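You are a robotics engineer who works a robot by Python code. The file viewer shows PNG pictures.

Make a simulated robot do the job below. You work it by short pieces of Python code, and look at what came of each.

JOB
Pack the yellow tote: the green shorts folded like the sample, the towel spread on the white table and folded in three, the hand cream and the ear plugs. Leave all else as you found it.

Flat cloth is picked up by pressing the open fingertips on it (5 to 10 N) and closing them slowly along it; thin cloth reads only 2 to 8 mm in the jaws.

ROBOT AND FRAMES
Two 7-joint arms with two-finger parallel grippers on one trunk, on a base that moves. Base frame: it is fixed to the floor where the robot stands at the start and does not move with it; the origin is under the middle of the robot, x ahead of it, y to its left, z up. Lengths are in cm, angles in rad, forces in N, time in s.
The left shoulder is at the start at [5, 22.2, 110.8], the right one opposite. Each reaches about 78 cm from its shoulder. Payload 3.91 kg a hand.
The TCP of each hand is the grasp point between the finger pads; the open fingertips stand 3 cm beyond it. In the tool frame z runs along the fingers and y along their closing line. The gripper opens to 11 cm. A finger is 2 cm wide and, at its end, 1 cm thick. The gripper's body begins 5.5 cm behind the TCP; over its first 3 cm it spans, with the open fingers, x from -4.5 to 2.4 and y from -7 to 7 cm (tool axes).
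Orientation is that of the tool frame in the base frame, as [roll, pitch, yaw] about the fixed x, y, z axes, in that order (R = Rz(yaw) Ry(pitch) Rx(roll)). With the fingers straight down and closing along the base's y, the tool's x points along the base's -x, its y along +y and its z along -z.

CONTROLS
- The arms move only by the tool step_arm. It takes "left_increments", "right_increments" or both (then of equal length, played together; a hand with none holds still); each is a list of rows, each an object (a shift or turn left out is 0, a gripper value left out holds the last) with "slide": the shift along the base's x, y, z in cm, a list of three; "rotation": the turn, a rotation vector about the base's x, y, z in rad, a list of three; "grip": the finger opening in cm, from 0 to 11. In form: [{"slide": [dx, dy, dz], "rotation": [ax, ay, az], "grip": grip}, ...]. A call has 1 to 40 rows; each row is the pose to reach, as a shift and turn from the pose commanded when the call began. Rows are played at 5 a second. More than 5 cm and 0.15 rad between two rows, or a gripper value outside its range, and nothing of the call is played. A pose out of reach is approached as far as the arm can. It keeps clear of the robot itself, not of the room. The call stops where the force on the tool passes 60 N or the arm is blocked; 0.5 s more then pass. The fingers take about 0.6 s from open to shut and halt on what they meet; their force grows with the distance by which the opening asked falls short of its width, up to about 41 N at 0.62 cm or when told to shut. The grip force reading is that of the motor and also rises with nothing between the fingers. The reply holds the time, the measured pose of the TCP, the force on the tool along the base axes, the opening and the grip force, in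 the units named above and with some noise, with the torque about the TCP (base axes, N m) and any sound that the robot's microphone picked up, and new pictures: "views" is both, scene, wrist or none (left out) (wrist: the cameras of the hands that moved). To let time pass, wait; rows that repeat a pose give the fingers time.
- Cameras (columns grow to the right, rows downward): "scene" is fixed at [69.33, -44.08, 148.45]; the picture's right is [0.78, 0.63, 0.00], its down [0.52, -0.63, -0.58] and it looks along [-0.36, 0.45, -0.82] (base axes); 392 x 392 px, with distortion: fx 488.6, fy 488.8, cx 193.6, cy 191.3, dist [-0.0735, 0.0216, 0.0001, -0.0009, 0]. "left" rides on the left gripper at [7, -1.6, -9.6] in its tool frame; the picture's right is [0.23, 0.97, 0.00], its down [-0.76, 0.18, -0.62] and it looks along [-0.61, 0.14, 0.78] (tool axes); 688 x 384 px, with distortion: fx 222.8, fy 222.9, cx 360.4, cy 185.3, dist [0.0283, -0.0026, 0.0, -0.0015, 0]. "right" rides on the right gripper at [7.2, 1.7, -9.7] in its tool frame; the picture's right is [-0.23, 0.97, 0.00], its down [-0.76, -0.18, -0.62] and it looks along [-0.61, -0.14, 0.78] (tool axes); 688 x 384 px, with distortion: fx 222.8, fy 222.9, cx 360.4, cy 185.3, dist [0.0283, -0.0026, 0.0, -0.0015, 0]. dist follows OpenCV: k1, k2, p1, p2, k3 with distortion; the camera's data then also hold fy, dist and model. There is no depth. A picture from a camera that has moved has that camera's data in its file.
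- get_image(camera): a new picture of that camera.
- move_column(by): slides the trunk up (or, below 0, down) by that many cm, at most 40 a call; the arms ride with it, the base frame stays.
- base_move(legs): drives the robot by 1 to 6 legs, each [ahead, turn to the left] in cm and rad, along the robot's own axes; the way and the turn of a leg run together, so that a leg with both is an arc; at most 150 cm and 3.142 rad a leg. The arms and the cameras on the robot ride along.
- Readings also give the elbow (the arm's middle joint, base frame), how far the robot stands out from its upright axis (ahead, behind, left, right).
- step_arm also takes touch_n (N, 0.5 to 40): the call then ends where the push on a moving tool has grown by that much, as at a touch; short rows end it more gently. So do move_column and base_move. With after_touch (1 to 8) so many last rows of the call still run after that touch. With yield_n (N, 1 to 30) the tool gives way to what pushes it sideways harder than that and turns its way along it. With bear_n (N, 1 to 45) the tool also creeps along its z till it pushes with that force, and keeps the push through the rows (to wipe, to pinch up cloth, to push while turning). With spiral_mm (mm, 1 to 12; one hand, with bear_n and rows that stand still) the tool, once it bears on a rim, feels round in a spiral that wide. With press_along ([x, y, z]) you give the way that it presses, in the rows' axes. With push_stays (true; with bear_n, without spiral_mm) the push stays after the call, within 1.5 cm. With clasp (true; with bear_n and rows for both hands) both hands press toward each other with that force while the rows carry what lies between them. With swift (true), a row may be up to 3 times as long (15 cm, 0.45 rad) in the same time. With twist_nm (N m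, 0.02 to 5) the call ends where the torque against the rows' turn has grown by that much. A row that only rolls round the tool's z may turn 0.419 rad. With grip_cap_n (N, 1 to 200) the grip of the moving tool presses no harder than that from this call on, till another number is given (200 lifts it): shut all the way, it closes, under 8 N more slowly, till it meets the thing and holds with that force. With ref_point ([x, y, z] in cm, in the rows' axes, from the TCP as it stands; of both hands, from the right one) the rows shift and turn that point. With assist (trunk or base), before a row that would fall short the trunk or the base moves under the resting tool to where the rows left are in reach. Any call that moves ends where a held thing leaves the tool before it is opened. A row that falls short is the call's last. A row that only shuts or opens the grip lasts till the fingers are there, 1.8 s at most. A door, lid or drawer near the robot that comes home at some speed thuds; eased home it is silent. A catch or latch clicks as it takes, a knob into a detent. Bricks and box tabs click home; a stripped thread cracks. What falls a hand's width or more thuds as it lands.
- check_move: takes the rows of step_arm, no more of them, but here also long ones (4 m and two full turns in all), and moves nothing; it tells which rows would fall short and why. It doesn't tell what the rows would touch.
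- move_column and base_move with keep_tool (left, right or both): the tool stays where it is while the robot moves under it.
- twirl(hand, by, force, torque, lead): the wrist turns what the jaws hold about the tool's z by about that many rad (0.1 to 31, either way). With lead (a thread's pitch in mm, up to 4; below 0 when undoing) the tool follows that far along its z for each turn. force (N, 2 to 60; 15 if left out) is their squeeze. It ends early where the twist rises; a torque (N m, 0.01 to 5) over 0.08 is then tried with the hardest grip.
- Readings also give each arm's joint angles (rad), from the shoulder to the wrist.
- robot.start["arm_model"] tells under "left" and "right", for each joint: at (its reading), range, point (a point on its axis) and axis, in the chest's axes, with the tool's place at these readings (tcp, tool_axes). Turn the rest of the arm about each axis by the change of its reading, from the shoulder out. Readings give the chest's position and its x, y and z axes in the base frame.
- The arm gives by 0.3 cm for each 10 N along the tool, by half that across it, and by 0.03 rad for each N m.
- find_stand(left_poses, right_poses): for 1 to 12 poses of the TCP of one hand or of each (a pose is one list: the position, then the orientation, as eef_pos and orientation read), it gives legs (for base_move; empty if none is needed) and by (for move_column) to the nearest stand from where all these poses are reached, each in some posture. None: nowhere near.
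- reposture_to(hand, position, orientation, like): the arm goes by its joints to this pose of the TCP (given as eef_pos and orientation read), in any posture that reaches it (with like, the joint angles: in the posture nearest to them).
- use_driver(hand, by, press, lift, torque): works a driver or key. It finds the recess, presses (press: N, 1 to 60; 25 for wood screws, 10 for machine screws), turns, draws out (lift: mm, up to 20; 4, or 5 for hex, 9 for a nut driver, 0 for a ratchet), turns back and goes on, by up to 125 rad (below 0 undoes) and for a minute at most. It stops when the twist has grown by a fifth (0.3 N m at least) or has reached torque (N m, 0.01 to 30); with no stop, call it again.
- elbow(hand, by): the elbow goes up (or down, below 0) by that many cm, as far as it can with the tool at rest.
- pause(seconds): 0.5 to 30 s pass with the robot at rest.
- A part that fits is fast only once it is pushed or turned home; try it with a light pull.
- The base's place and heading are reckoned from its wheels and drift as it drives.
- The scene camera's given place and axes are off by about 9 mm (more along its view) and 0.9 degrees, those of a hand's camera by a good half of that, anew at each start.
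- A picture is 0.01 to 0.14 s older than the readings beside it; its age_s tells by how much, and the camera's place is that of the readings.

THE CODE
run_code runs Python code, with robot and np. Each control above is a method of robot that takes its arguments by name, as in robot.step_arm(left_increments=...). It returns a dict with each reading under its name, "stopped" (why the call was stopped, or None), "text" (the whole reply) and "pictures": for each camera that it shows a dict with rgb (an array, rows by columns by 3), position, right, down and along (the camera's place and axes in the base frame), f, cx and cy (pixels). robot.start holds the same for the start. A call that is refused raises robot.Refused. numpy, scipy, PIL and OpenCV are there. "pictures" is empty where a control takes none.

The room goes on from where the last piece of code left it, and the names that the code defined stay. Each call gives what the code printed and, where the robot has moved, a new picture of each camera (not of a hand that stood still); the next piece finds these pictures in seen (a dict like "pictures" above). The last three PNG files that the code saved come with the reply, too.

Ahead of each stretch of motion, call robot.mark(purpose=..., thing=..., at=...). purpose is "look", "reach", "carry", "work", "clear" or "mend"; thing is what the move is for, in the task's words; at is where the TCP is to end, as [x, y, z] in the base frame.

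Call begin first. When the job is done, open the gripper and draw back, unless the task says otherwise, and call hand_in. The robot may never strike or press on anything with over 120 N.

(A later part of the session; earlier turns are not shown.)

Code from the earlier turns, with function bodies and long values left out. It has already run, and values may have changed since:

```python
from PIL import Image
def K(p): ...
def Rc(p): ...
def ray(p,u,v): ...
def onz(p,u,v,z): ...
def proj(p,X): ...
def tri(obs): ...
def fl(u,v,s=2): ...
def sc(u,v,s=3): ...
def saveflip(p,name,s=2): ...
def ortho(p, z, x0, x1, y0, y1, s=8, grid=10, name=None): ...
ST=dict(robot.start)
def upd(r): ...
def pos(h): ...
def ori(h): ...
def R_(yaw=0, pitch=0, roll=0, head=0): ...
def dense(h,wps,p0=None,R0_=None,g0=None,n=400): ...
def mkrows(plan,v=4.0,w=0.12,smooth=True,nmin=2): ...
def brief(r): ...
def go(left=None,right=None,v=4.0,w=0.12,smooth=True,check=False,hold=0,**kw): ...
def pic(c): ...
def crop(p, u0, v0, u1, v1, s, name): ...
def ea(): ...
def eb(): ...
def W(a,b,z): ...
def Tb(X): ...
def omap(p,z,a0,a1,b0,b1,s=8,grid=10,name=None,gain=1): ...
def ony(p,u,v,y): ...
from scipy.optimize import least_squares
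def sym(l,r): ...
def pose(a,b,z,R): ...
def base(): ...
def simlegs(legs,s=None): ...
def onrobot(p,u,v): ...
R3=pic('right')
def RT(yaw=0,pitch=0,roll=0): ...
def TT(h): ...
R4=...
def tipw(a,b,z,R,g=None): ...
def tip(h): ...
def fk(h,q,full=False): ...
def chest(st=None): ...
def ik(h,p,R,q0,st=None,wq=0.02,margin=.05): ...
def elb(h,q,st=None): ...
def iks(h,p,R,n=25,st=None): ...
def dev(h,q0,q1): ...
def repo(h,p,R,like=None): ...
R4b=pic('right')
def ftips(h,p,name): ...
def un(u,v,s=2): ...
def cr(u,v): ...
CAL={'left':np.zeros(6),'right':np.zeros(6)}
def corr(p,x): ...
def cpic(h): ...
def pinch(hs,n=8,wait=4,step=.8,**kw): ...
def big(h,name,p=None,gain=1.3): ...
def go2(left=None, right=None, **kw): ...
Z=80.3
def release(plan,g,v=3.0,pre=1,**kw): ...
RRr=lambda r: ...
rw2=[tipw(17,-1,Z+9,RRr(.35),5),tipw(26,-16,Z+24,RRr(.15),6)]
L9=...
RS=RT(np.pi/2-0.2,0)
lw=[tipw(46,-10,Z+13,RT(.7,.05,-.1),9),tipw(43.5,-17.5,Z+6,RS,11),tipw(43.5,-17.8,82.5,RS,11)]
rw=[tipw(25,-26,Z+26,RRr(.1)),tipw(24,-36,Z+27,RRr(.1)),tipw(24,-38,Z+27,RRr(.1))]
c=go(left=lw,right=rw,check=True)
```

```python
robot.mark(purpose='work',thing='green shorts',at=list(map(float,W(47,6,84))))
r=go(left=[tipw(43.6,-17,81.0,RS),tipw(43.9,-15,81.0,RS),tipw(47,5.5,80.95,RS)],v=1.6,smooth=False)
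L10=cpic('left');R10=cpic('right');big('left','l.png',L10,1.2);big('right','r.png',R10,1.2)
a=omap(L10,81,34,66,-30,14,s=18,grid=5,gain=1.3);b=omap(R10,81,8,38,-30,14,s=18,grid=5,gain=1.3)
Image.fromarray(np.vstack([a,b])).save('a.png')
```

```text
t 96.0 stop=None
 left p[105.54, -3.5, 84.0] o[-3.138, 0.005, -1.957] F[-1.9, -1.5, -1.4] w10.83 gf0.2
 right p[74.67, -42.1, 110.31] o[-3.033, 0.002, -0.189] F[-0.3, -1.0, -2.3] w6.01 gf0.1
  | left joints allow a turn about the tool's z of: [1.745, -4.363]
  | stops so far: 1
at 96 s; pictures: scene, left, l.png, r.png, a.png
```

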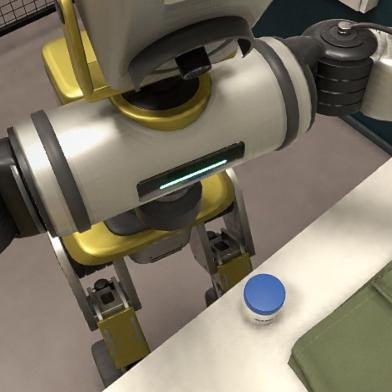

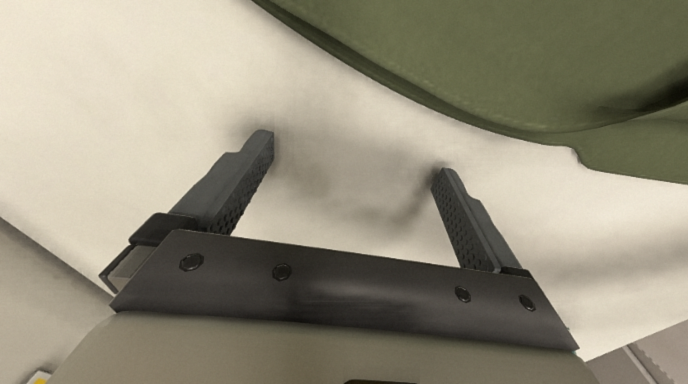

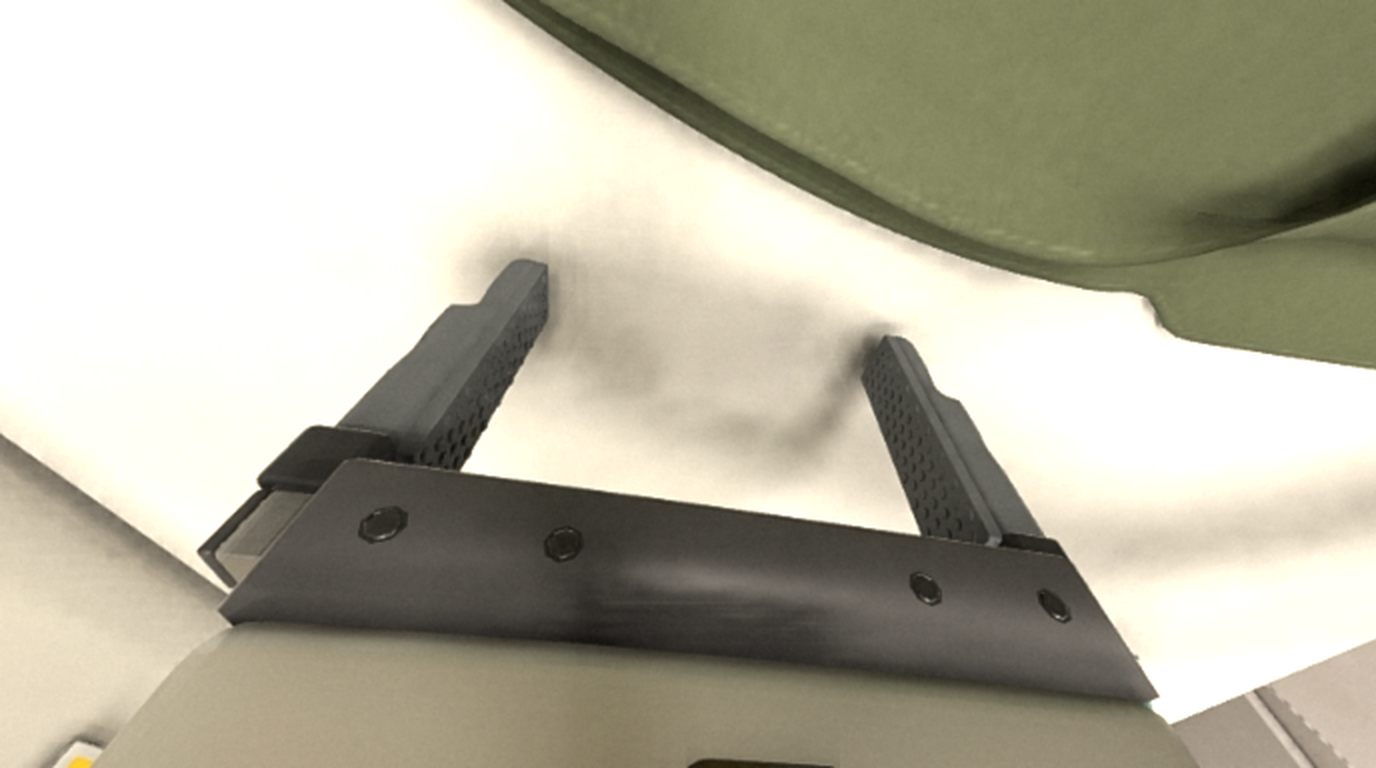

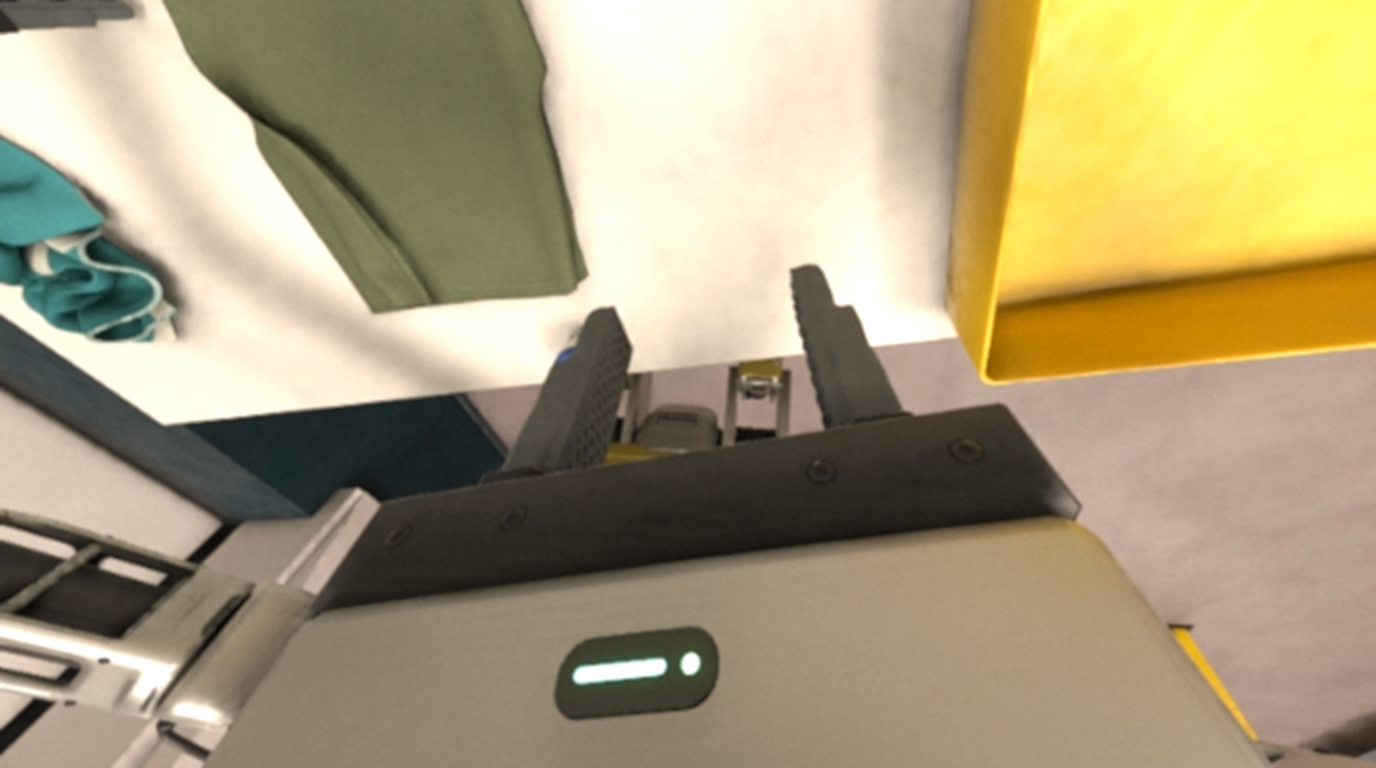

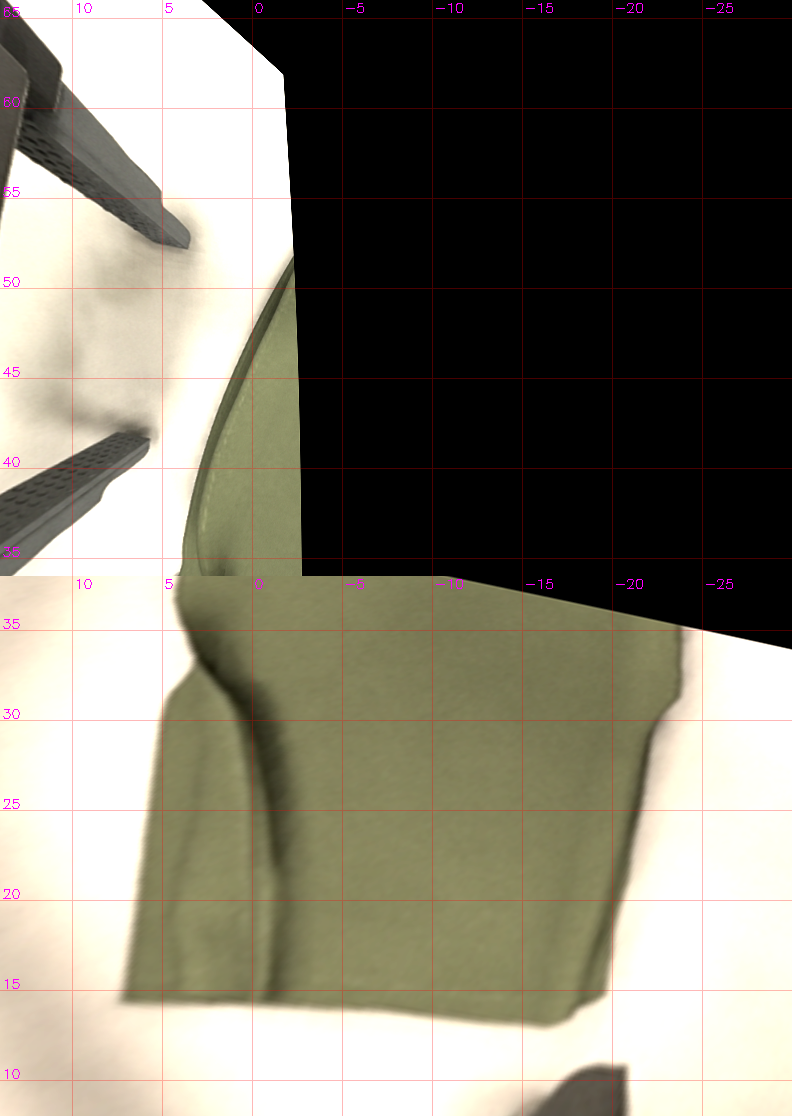

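```python
RS2=RT(np.pi/2,0)
lw=[tipw(42,4,87,RS,9),tipw(26,-3,87,RS2,7),tipw(20.5,-5,83.5,RS2,7),tipw(20.5,-4.5,81.05,RS2,7)]
sw=[tipw(20.5,-3,81.0,RS2),tipw(20.8,10.5,80.95,RS2)]
c=go(left=lw+sw,check=True)
if 'every row' in c['text']:
    robot.mark(purpose='work',thing='green shorts',at=list(map(float,sw[-1][0])))
    go(left=lw,v=3.5)
    go(left=sw,v=1.6,smooth=False)
    L10=cpic('left');R10=cpic('right');big('right','r.png',R10,1.2)
    omap(R10,81,8,38,-30,14,s=22,grid=5,gain=1.3,name='a.png')
```

```text
14 rows; every row is in reach
t 98.6 stop=None
 left p[77.49, -8.35, 84.0] o[-3.138, -0.003, -1.761] F[-0.7, -0.5, 1.7] w7.03 gf0.0
 right p[74.65, -42.11, 110.3] o[-3.033, 0.002, -0.19] F[0.4, -0.6, -1.3] w6.01 gf0.1
  | left joints allow a turn about the tool's z of: [2.967, -2.967]
  | stops so far: 1
t 101.2 stop=None
 left p[80.72, 6.42, 83.95] o[3.138, 0.0, -1.761] F[-0.8, -2.2, -1.4] w7.03 gf0.1
 right p[74.65, -42.1, 110.3] o[-3.033, 0.002, -0.189] F[0.4, 0.3, -1.4] w6.01 gf0.1
  | left joints allow a turn about the tool's z of: [2.269, -3.665]
  | stops so far: 1
at 101 s; pictures: scene, left, r.png, a.png
```

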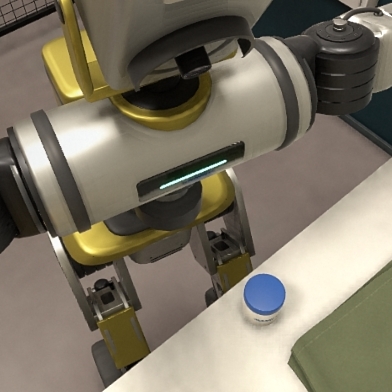

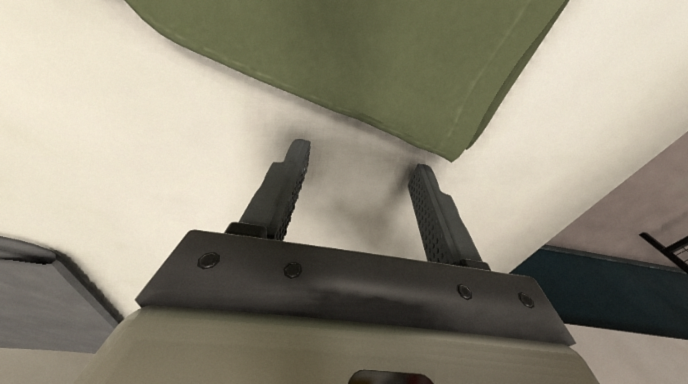

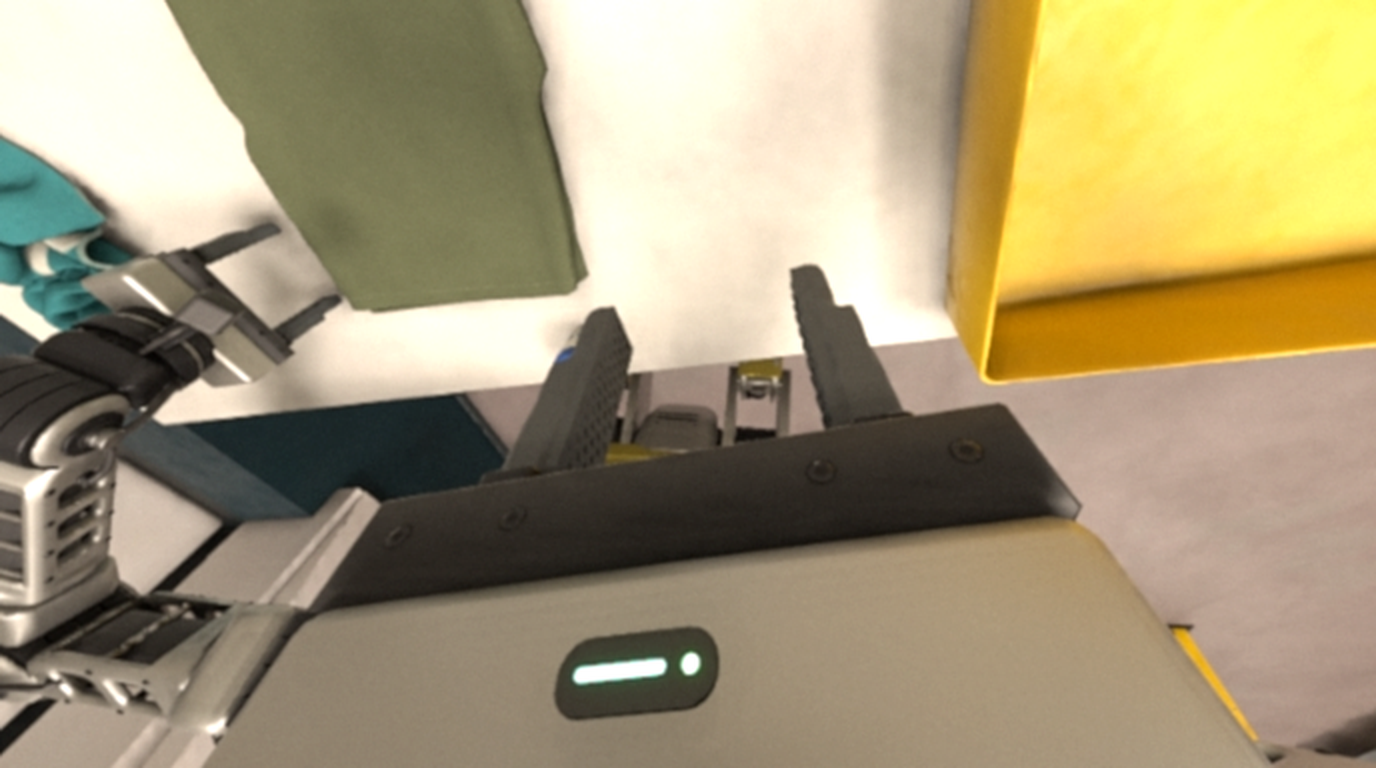

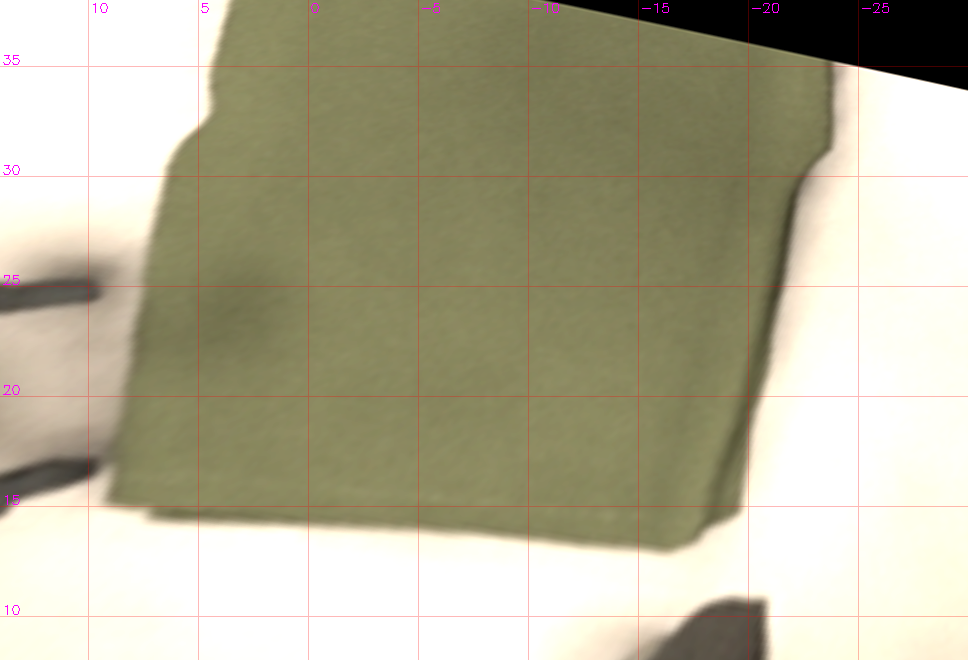

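```python
for nm,uv,z in (('waist L',(120,165),81),('waist R',(310,256),81),('hem top',(353,338),80.7),('hem low',(362,358),80.3),('fold R',(52,518),81)):
    print(nm,Tb(onz(L9,*fl(*uv),z)))
YL=np.pi/2-.06; YR=-np.pi/2-.06
lw=[tipw(25,8,86.5,RT(YL),8),tipw(34.7,1.7,86.5,RT(YL),8)]
rw=[tipw(28,-28,97,RT(-2.3),8),tipw(33.4,-19.8,86.5,RT(YR),8)]
c=go(left=lw,right=rw,check=True)
if 'every row' in c['text']:
    robot.mark(purpose='reach',thing='green shorts',at=list(map(float,lw[-1][0])))
    go(left=lw,right=rw)
    L11=cpic('left');R11=cpic('right')
    a=omap(L11,80.8,8,66,-30,14,s=14,grid=5,gain=1.3);b=omap(R11,80.8,8,66,-34,10,s=14,grid=5,gain=1.3)
    Image.fromarray(np.hstack([a,b])).save('a.png')
```

```text
waist L [74.15 52.85 81.  ]
waist R [72.85 34.11 81.  ]
hem top [65.92 24.95 80.7 ]
hem low [64.6  23.26 80.3 ]
fold R [46.62 27.37 81.  ]
14 rows; every row is in reach
t 104.5 stop=None
 left p[92.74, -4.89, 89.52] o[-3.142, -0.002, -1.822] F[-3.1, 1.1, 0.1] w7.93 gf0.0
 right p[87.36, -25.73, 89.53] o[3.14, 0.0, 1.323] F[-0.2, 1.0, -0.7] w8.0 gf0.1
  | left joints allow a turn about the tool's z of: [2.269, -3.665]
  | right joints allow a turn about the tool's z of: [3.491, -2.443]
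  | stops so far: 1
at 104 s; pictures: scene, right, left, a.png
```

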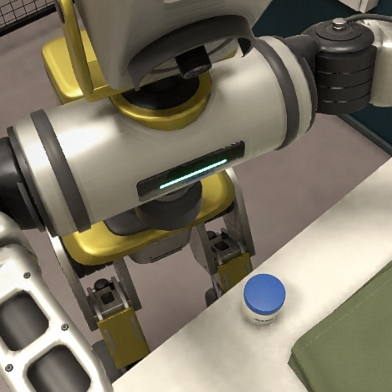

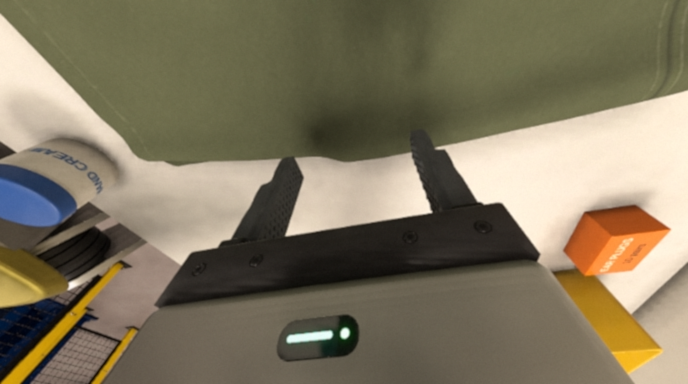

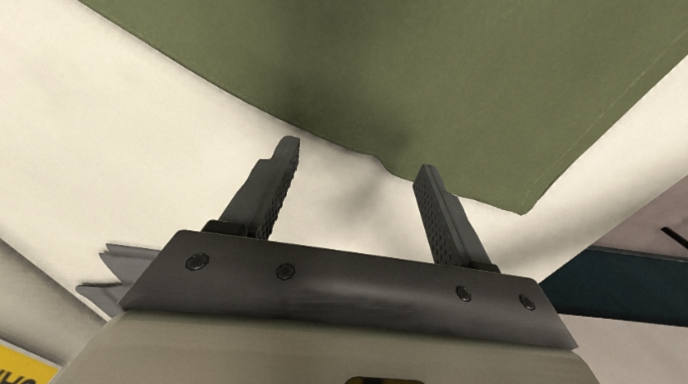

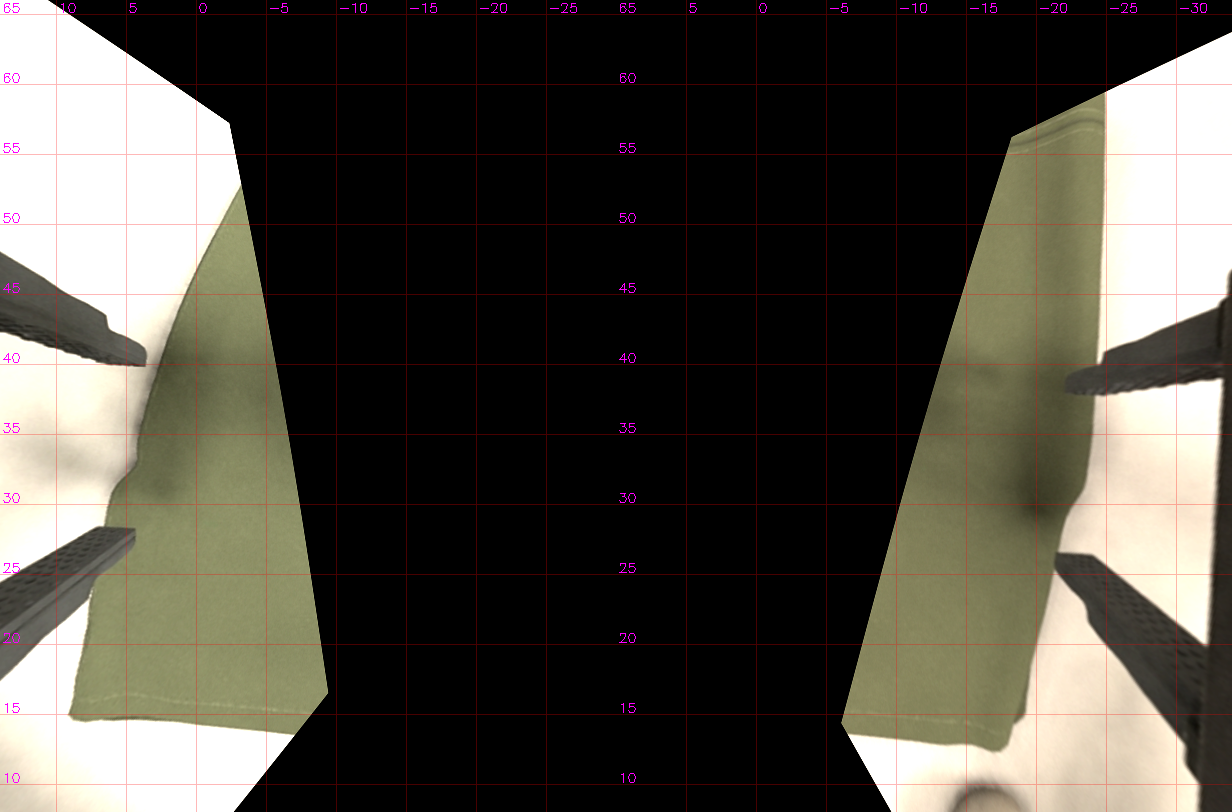

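```python
robot.mark(purpose='work',thing='green shorts',at=list(map(float,W(34.3,1.0,83.7))))
go(left=[tipw(34.3,1.0,81.0,RT(YL))],right=[tipw(33.0,-19.6,81.0,RT(YR))],v=2.5)
pinch(['left','right'],n=9,wait=3,step=.7)
big('left','l.png');big('right','r.png')
```

```text
t 105.7 stop=None
 left p[92.15, -5.47, 84.06] o[-3.14, -0.002, -1.82] F[-0.4, -0.2, 0.8] w7.93 gf0.1
 right p[87.04, -25.51, 83.97] o[3.138, 0.0, 1.319] F[0.7, 1.2, 1.1] w8.0 gf0.1
  | left joints allow a turn about the tool's z of: [2.269, -3.665]
  | right joints allow a turn about the tool's z of: [3.491, -2.443]
  | stops so far: 1
t 110.3 stop=None
 left p[92.14, -5.62, 83.6] o[-3.133, -0.002, -1.824] F[-2.6, 0.6, 10.3] w1.13 gf41.1
 right p[87.0, -25.43, 83.43] o[3.131, -0.004, 1.316] F[2.3, 1.7, 9.3] w0.99 gf39.8
  | left joints allow a turn about the tool's z of: [2.269, -3.665]
  | right joints allow a turn about the tool's z of: [3.491, -2.443]
  | stops so far: 1
[array([34.32,  0.86, 80.6 ]), array([ 33.02, -19.54,  80.43])]
at 110 s; pictures: scene, right, left, l.png, r.png
```

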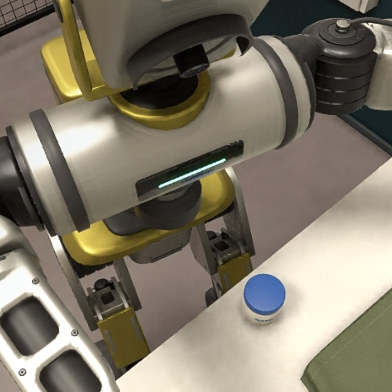

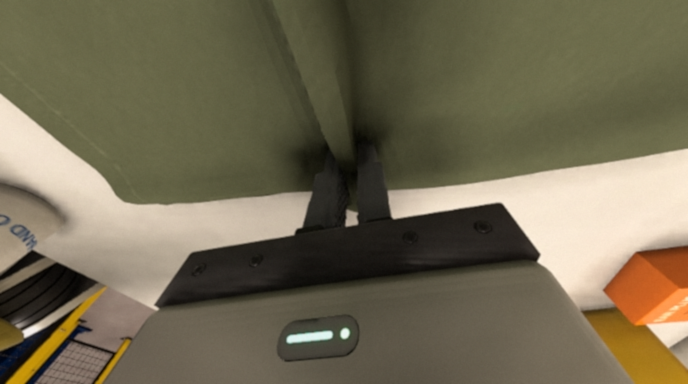

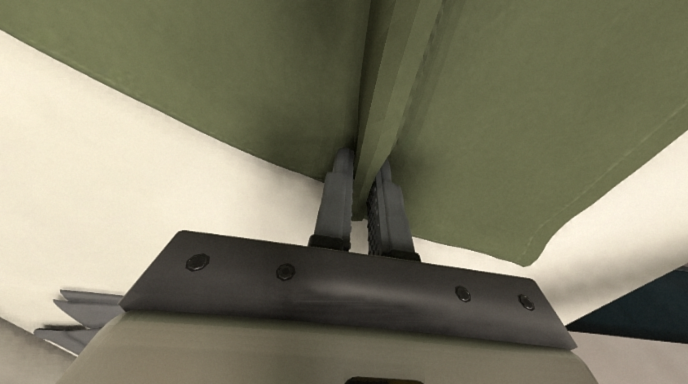

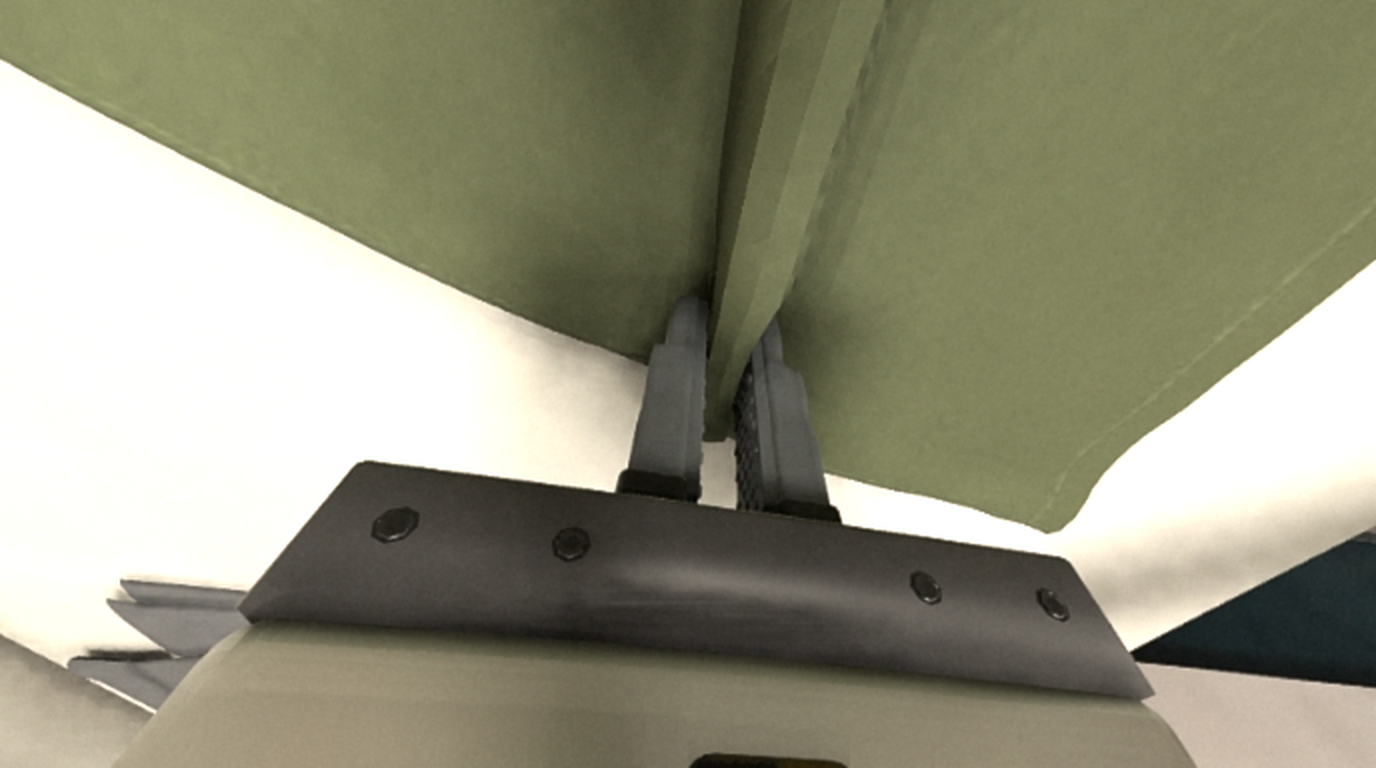

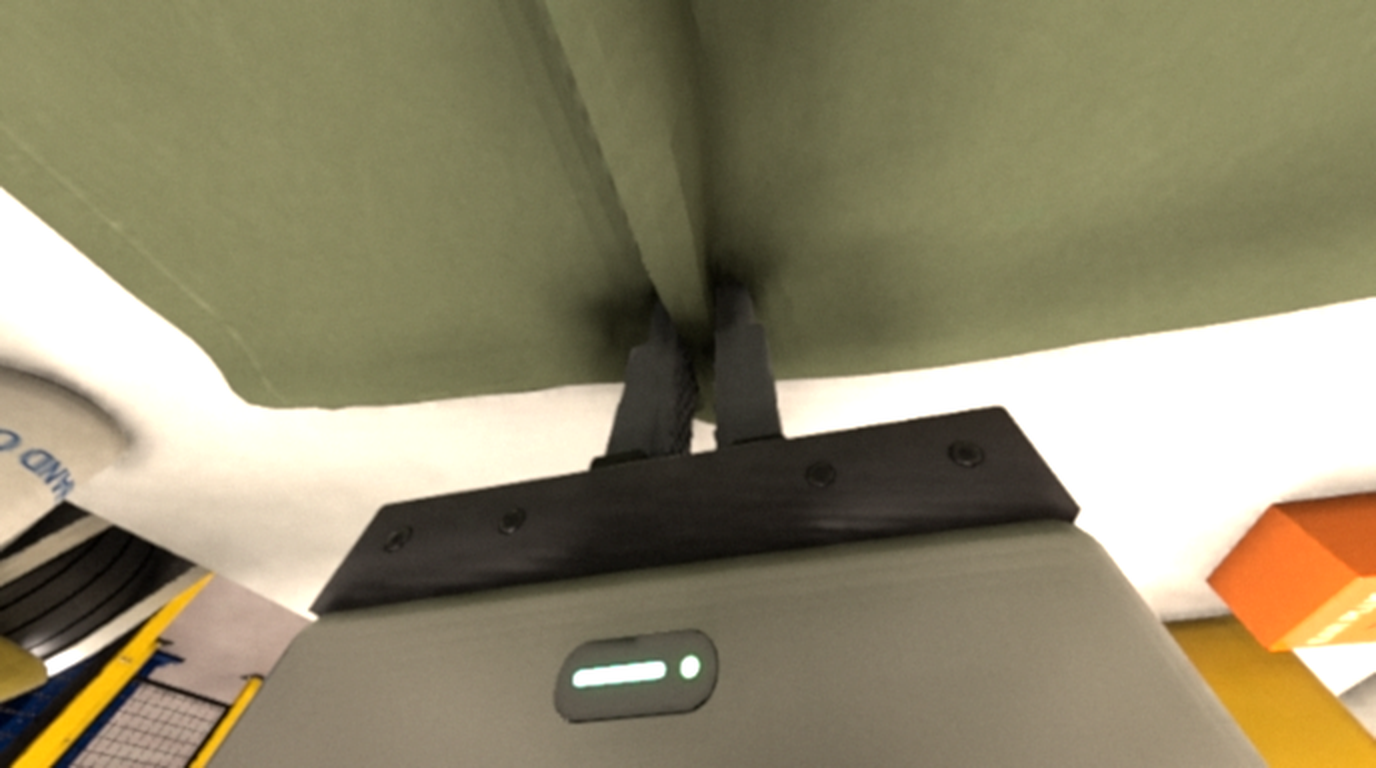

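```python
robot.mark(purpose='carry',thing='green shorts',at=list(map(float,W(34.3,1,111))))
go2(left=[tipw(34.3,0.9,106,RT(YL))],right=[tipw(33.0,-19.55,106,RT(YR))],v=2.8)
L12=cpic('left');R12=cpic('right');big('left','l.png',L12);big('right','r.png',R12)
cR=lambda p: corr(p,CAL['right'])
for nm,o in {
 'rimFL':[(R10,*un(987,381)),(R8b,0,0)] if False else [(R10,*un(987,381)),(cR(R4b),337,208),(cR(R4),*fl(881,418))],
 'rimFR':[(cR(R4b),622,157),(cR(R3),197,54)],
 'rimBL':[(cR(R4),*fl(195,628)),(cR(R3),485,100)],
}.items():
    X,e=tri(o);print(nm,Tb(X),e)
omap(cR(R4b),90.2,-5,40,-105,-45,s=10,grid=5,name='a.png')
```

```text
t 113.0 stop=None
 left p[92.16, -5.52, 108.47] o[3.135, 0.0, -1.819] F[-2.6, -2.5, -3.7] w1.03 gf39.1
 right p[87.05, -25.5, 108.45] o[-3.131, 0.0, 1.325] F[0.2, 3.4, -4.0] w0.95 gf38.7
  | left joints allow a turn about the tool's z of: [2.269, -3.665]
  | right joints allow a turn about the tool's z of: [3.665, -2.443]
  | stops so far: 1
tips [ 34.27   0.98 105.47] [ 33.02 -19.61 105.45]
rimFL [  4.06 -54.49  90.98] [array([1.3, 0.8]), array([0.7, 1.3]), array([ 1.1, -2.2])]
rimFR [ 14.   -82.96 102.19] [array([74.4, -4.3]), array([  4.5, -25.9])]
rimBL [ 62.74 -54.68  89.63] [array([3.7, 0. ]), array([-0.5, -1.7])]
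at 113 s; pictures: scene, right, left, l.png, r.png, a.png
```

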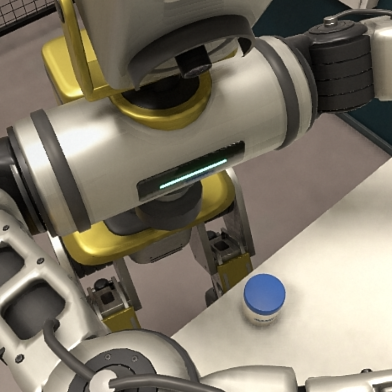

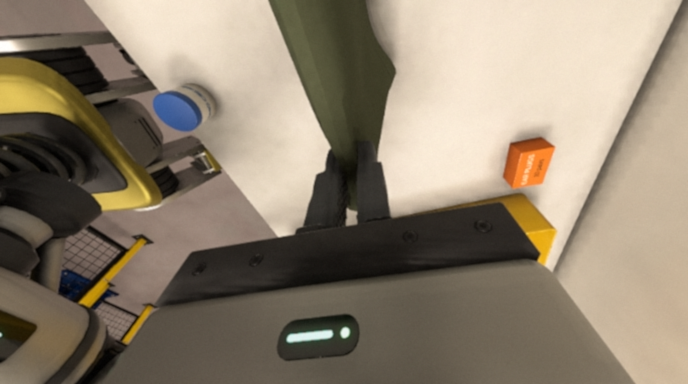

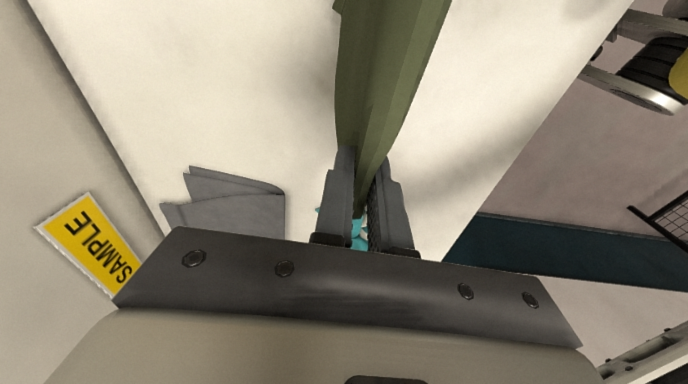

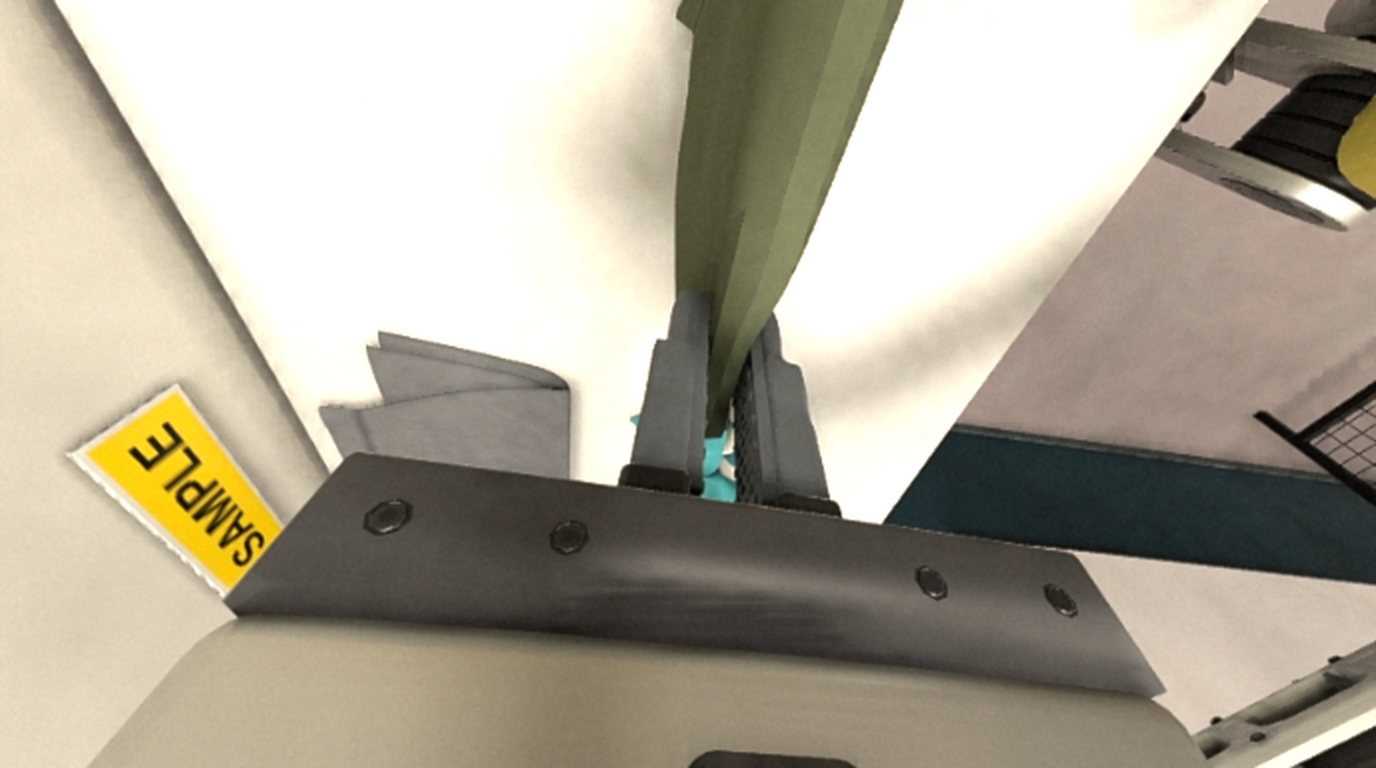

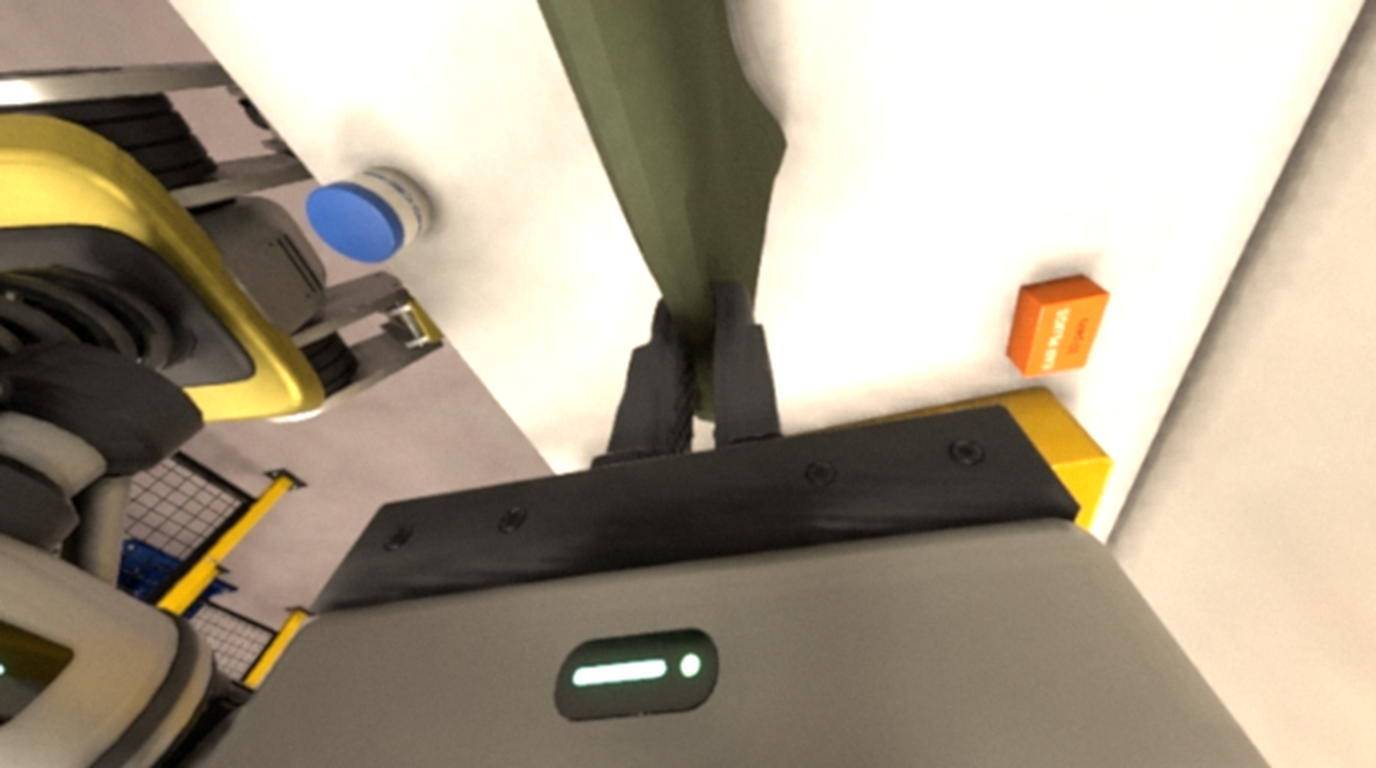

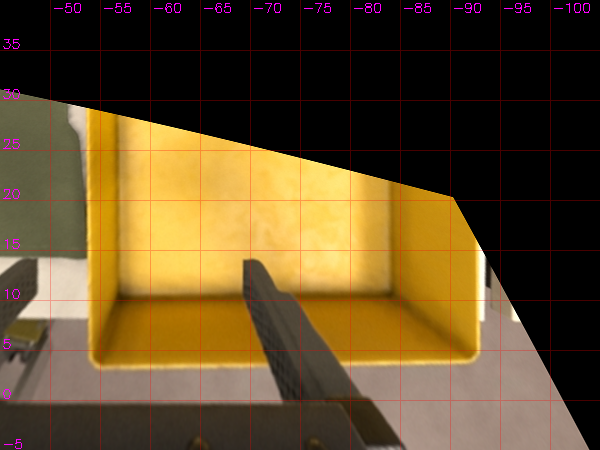

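```python
def rob(x,y,z):
    X,Y,h=ST['robot x, y, heading'];return np.array([X+x*np.cos(h)-y*np.sin(h),Y+x*np.sin(h)+y*np.cos(h),z])
def RB(yaw=0,pitch=0,roll=0): return R_(yaw,pitch,roll,ST['robot x, y, heading'][2])
def tipr(x,y,z,R,g=None): return (rob(x,y,z)-3*R.apply([0,0,1]),R,g)
lw=[tipr(48,10.2,118,RB(np.pi/2,.45))];rw=[tipr(48,-10.2,118,RB(-np.pi/2,.45))]
c=go2(left=lw,right=rw,check=True)
def solve_legs(target,pattern,x0):
    f=lambda x: (simraw(pattern(x))-np.array(target))*[1,1,50]
    s=least_squares(f,x0);return [[round(float(a),2),round(float(b),3)] for a,b in pattern(s.x)]
def simraw(legs,s=None,path=None):
    a,b,h=base() if s is None else s
    for d,t in legs:
        for k in range(20):
            a+=d/20*np.cos(h+t/40);b+=d/20*np.sin(h+t/40);h+=t/20
            if path is not None and k%5==4: path.append((round(a,1),round(b,1),round(h,2)))
    return np.array([a,b,h])
h0=base()[2]
pat=lambda x:[[x[0],-0.45],[8,-np.pi/2+0.45-h0],[x[1],0],[20,np.pi/2],[8,0]]
legs=solve_legs([-14.0,-74,0],pat,[-25,40]);pp=[];print(legs,simraw(legs,path=pp));print([tuple(map(float,p)) for p in pp])
```

```text
10 rows; every row is in reach
[[-27.91, -0.45], [8.0, -0.89], [46.73, 0.0], [20.0, 1.571], [8.0, 0.0]] [-1.40133373e+01 -7.39955042e+01 -3.60822483e-16]
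[(-19.9, -17.8, -0.34), (-26.3, -15.0, -0.46), (-32.4, -11.6, -0.57), (-38.1, -7.5, -0.68), (-36.7, -9.0, -0.9), (-35.6, -10.7, -1.13), (-35.0, -12.5, -1.35), (-34.7, -14.5, -1.57), (-34.7, -26.2, -1.57), (-34.7, -37.9, -1.57), (-34.7, -49.6, -1.57), (-34.7, -61.3, -1.57), (-33.8, -66.1, -1.18), (-31.0, -70.3, -0.79), (-26.9, -73.0, -0.39), (-22.0, -74.0, -0.0), (-20.0, -74.0, -0.0), (-18.0, -74.0, -0.0), (-16.0, -74.0, -0.0), (-14.0, -74.0, -0.0)]
at 115 s; pictures: scene
```

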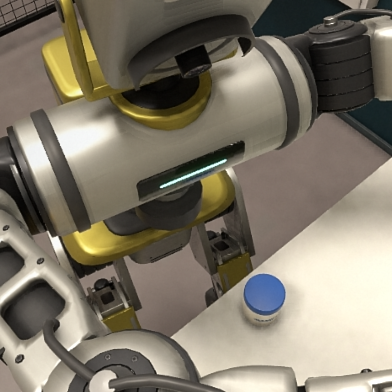

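```python
pat=lambda x:[[x[0],0],[3,-np.pi/2-h0],[x[1],0],[20,np.pi/2],[7.5,0]]
legs=solve_legs([-14.6,-74,0],pat,[-25,40]);print(legs)
robot.mark(purpose='carry',thing='green shorts',at=list(map(float,W(33,-64,121))))
go2(left=lw,right=rw,v=3)
r=upd(robot.base_move(legs=legs));brief(r);print(base(),tip('left'),tip('right'))
L13=cpic('left');R13=cpic('right');big('left','l.png',L13,1);big('right','r.png',R13,1)
a=omap(L13,90.3,-5,75,-105,-35,s=9,grid=5);b=omap(R13,90.3,-5,75,-115,-45,s=9,grid=5)
Image.fromarray(np.hstack([a,b])).save('a.png')
```

```text
[[-23.98, 0.0], [3.0, -1.34], [44.84, 0.0], [20.0, 1.571], [7.5, 0.0]]
t 117.7 stop=None
 left p[88.39, -26.58, 120.7] o[-2.693, 0.002, -1.993] F[-2.1, 0.6, -1.5] w1.04 gf38.7
 right p[80.03, -45.28, 120.68] o[2.686, 0.002, 1.148] F[-0.6, 2.1, -2.7] w0.95 gf38.6
  | left joints allow a turn about the tool's z of: [2.443, -3.84]
  | right joints allow a turn about the tool's z of: [3.491, -2.443]
  | stops so far: 1
tips [ 35.84 -20.71 118.  ] [ 31.17 -40.67 117.99]
t 129.8 stop=None
 left p[75.64, -70.41, 120.62] o[-2.695, 0.002, -1.766] F[-0.5, -1.5, -1.4] w0.97 gf36.2
 right p[71.49, -90.36, 120.65] o[2.69, 0.0, 1.361] F[0.3, 0.7, -2.1] w0.75 gf29.5
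  | stops so far: 1
[-1.602e+01 -7.554e+01 -2.000e-02] [ 31.62 -65.87 117.91] [ 31.33 -86.27 117.95]
at 130 s; pictures: scene, right, left, l.png, r.png, a.png
```

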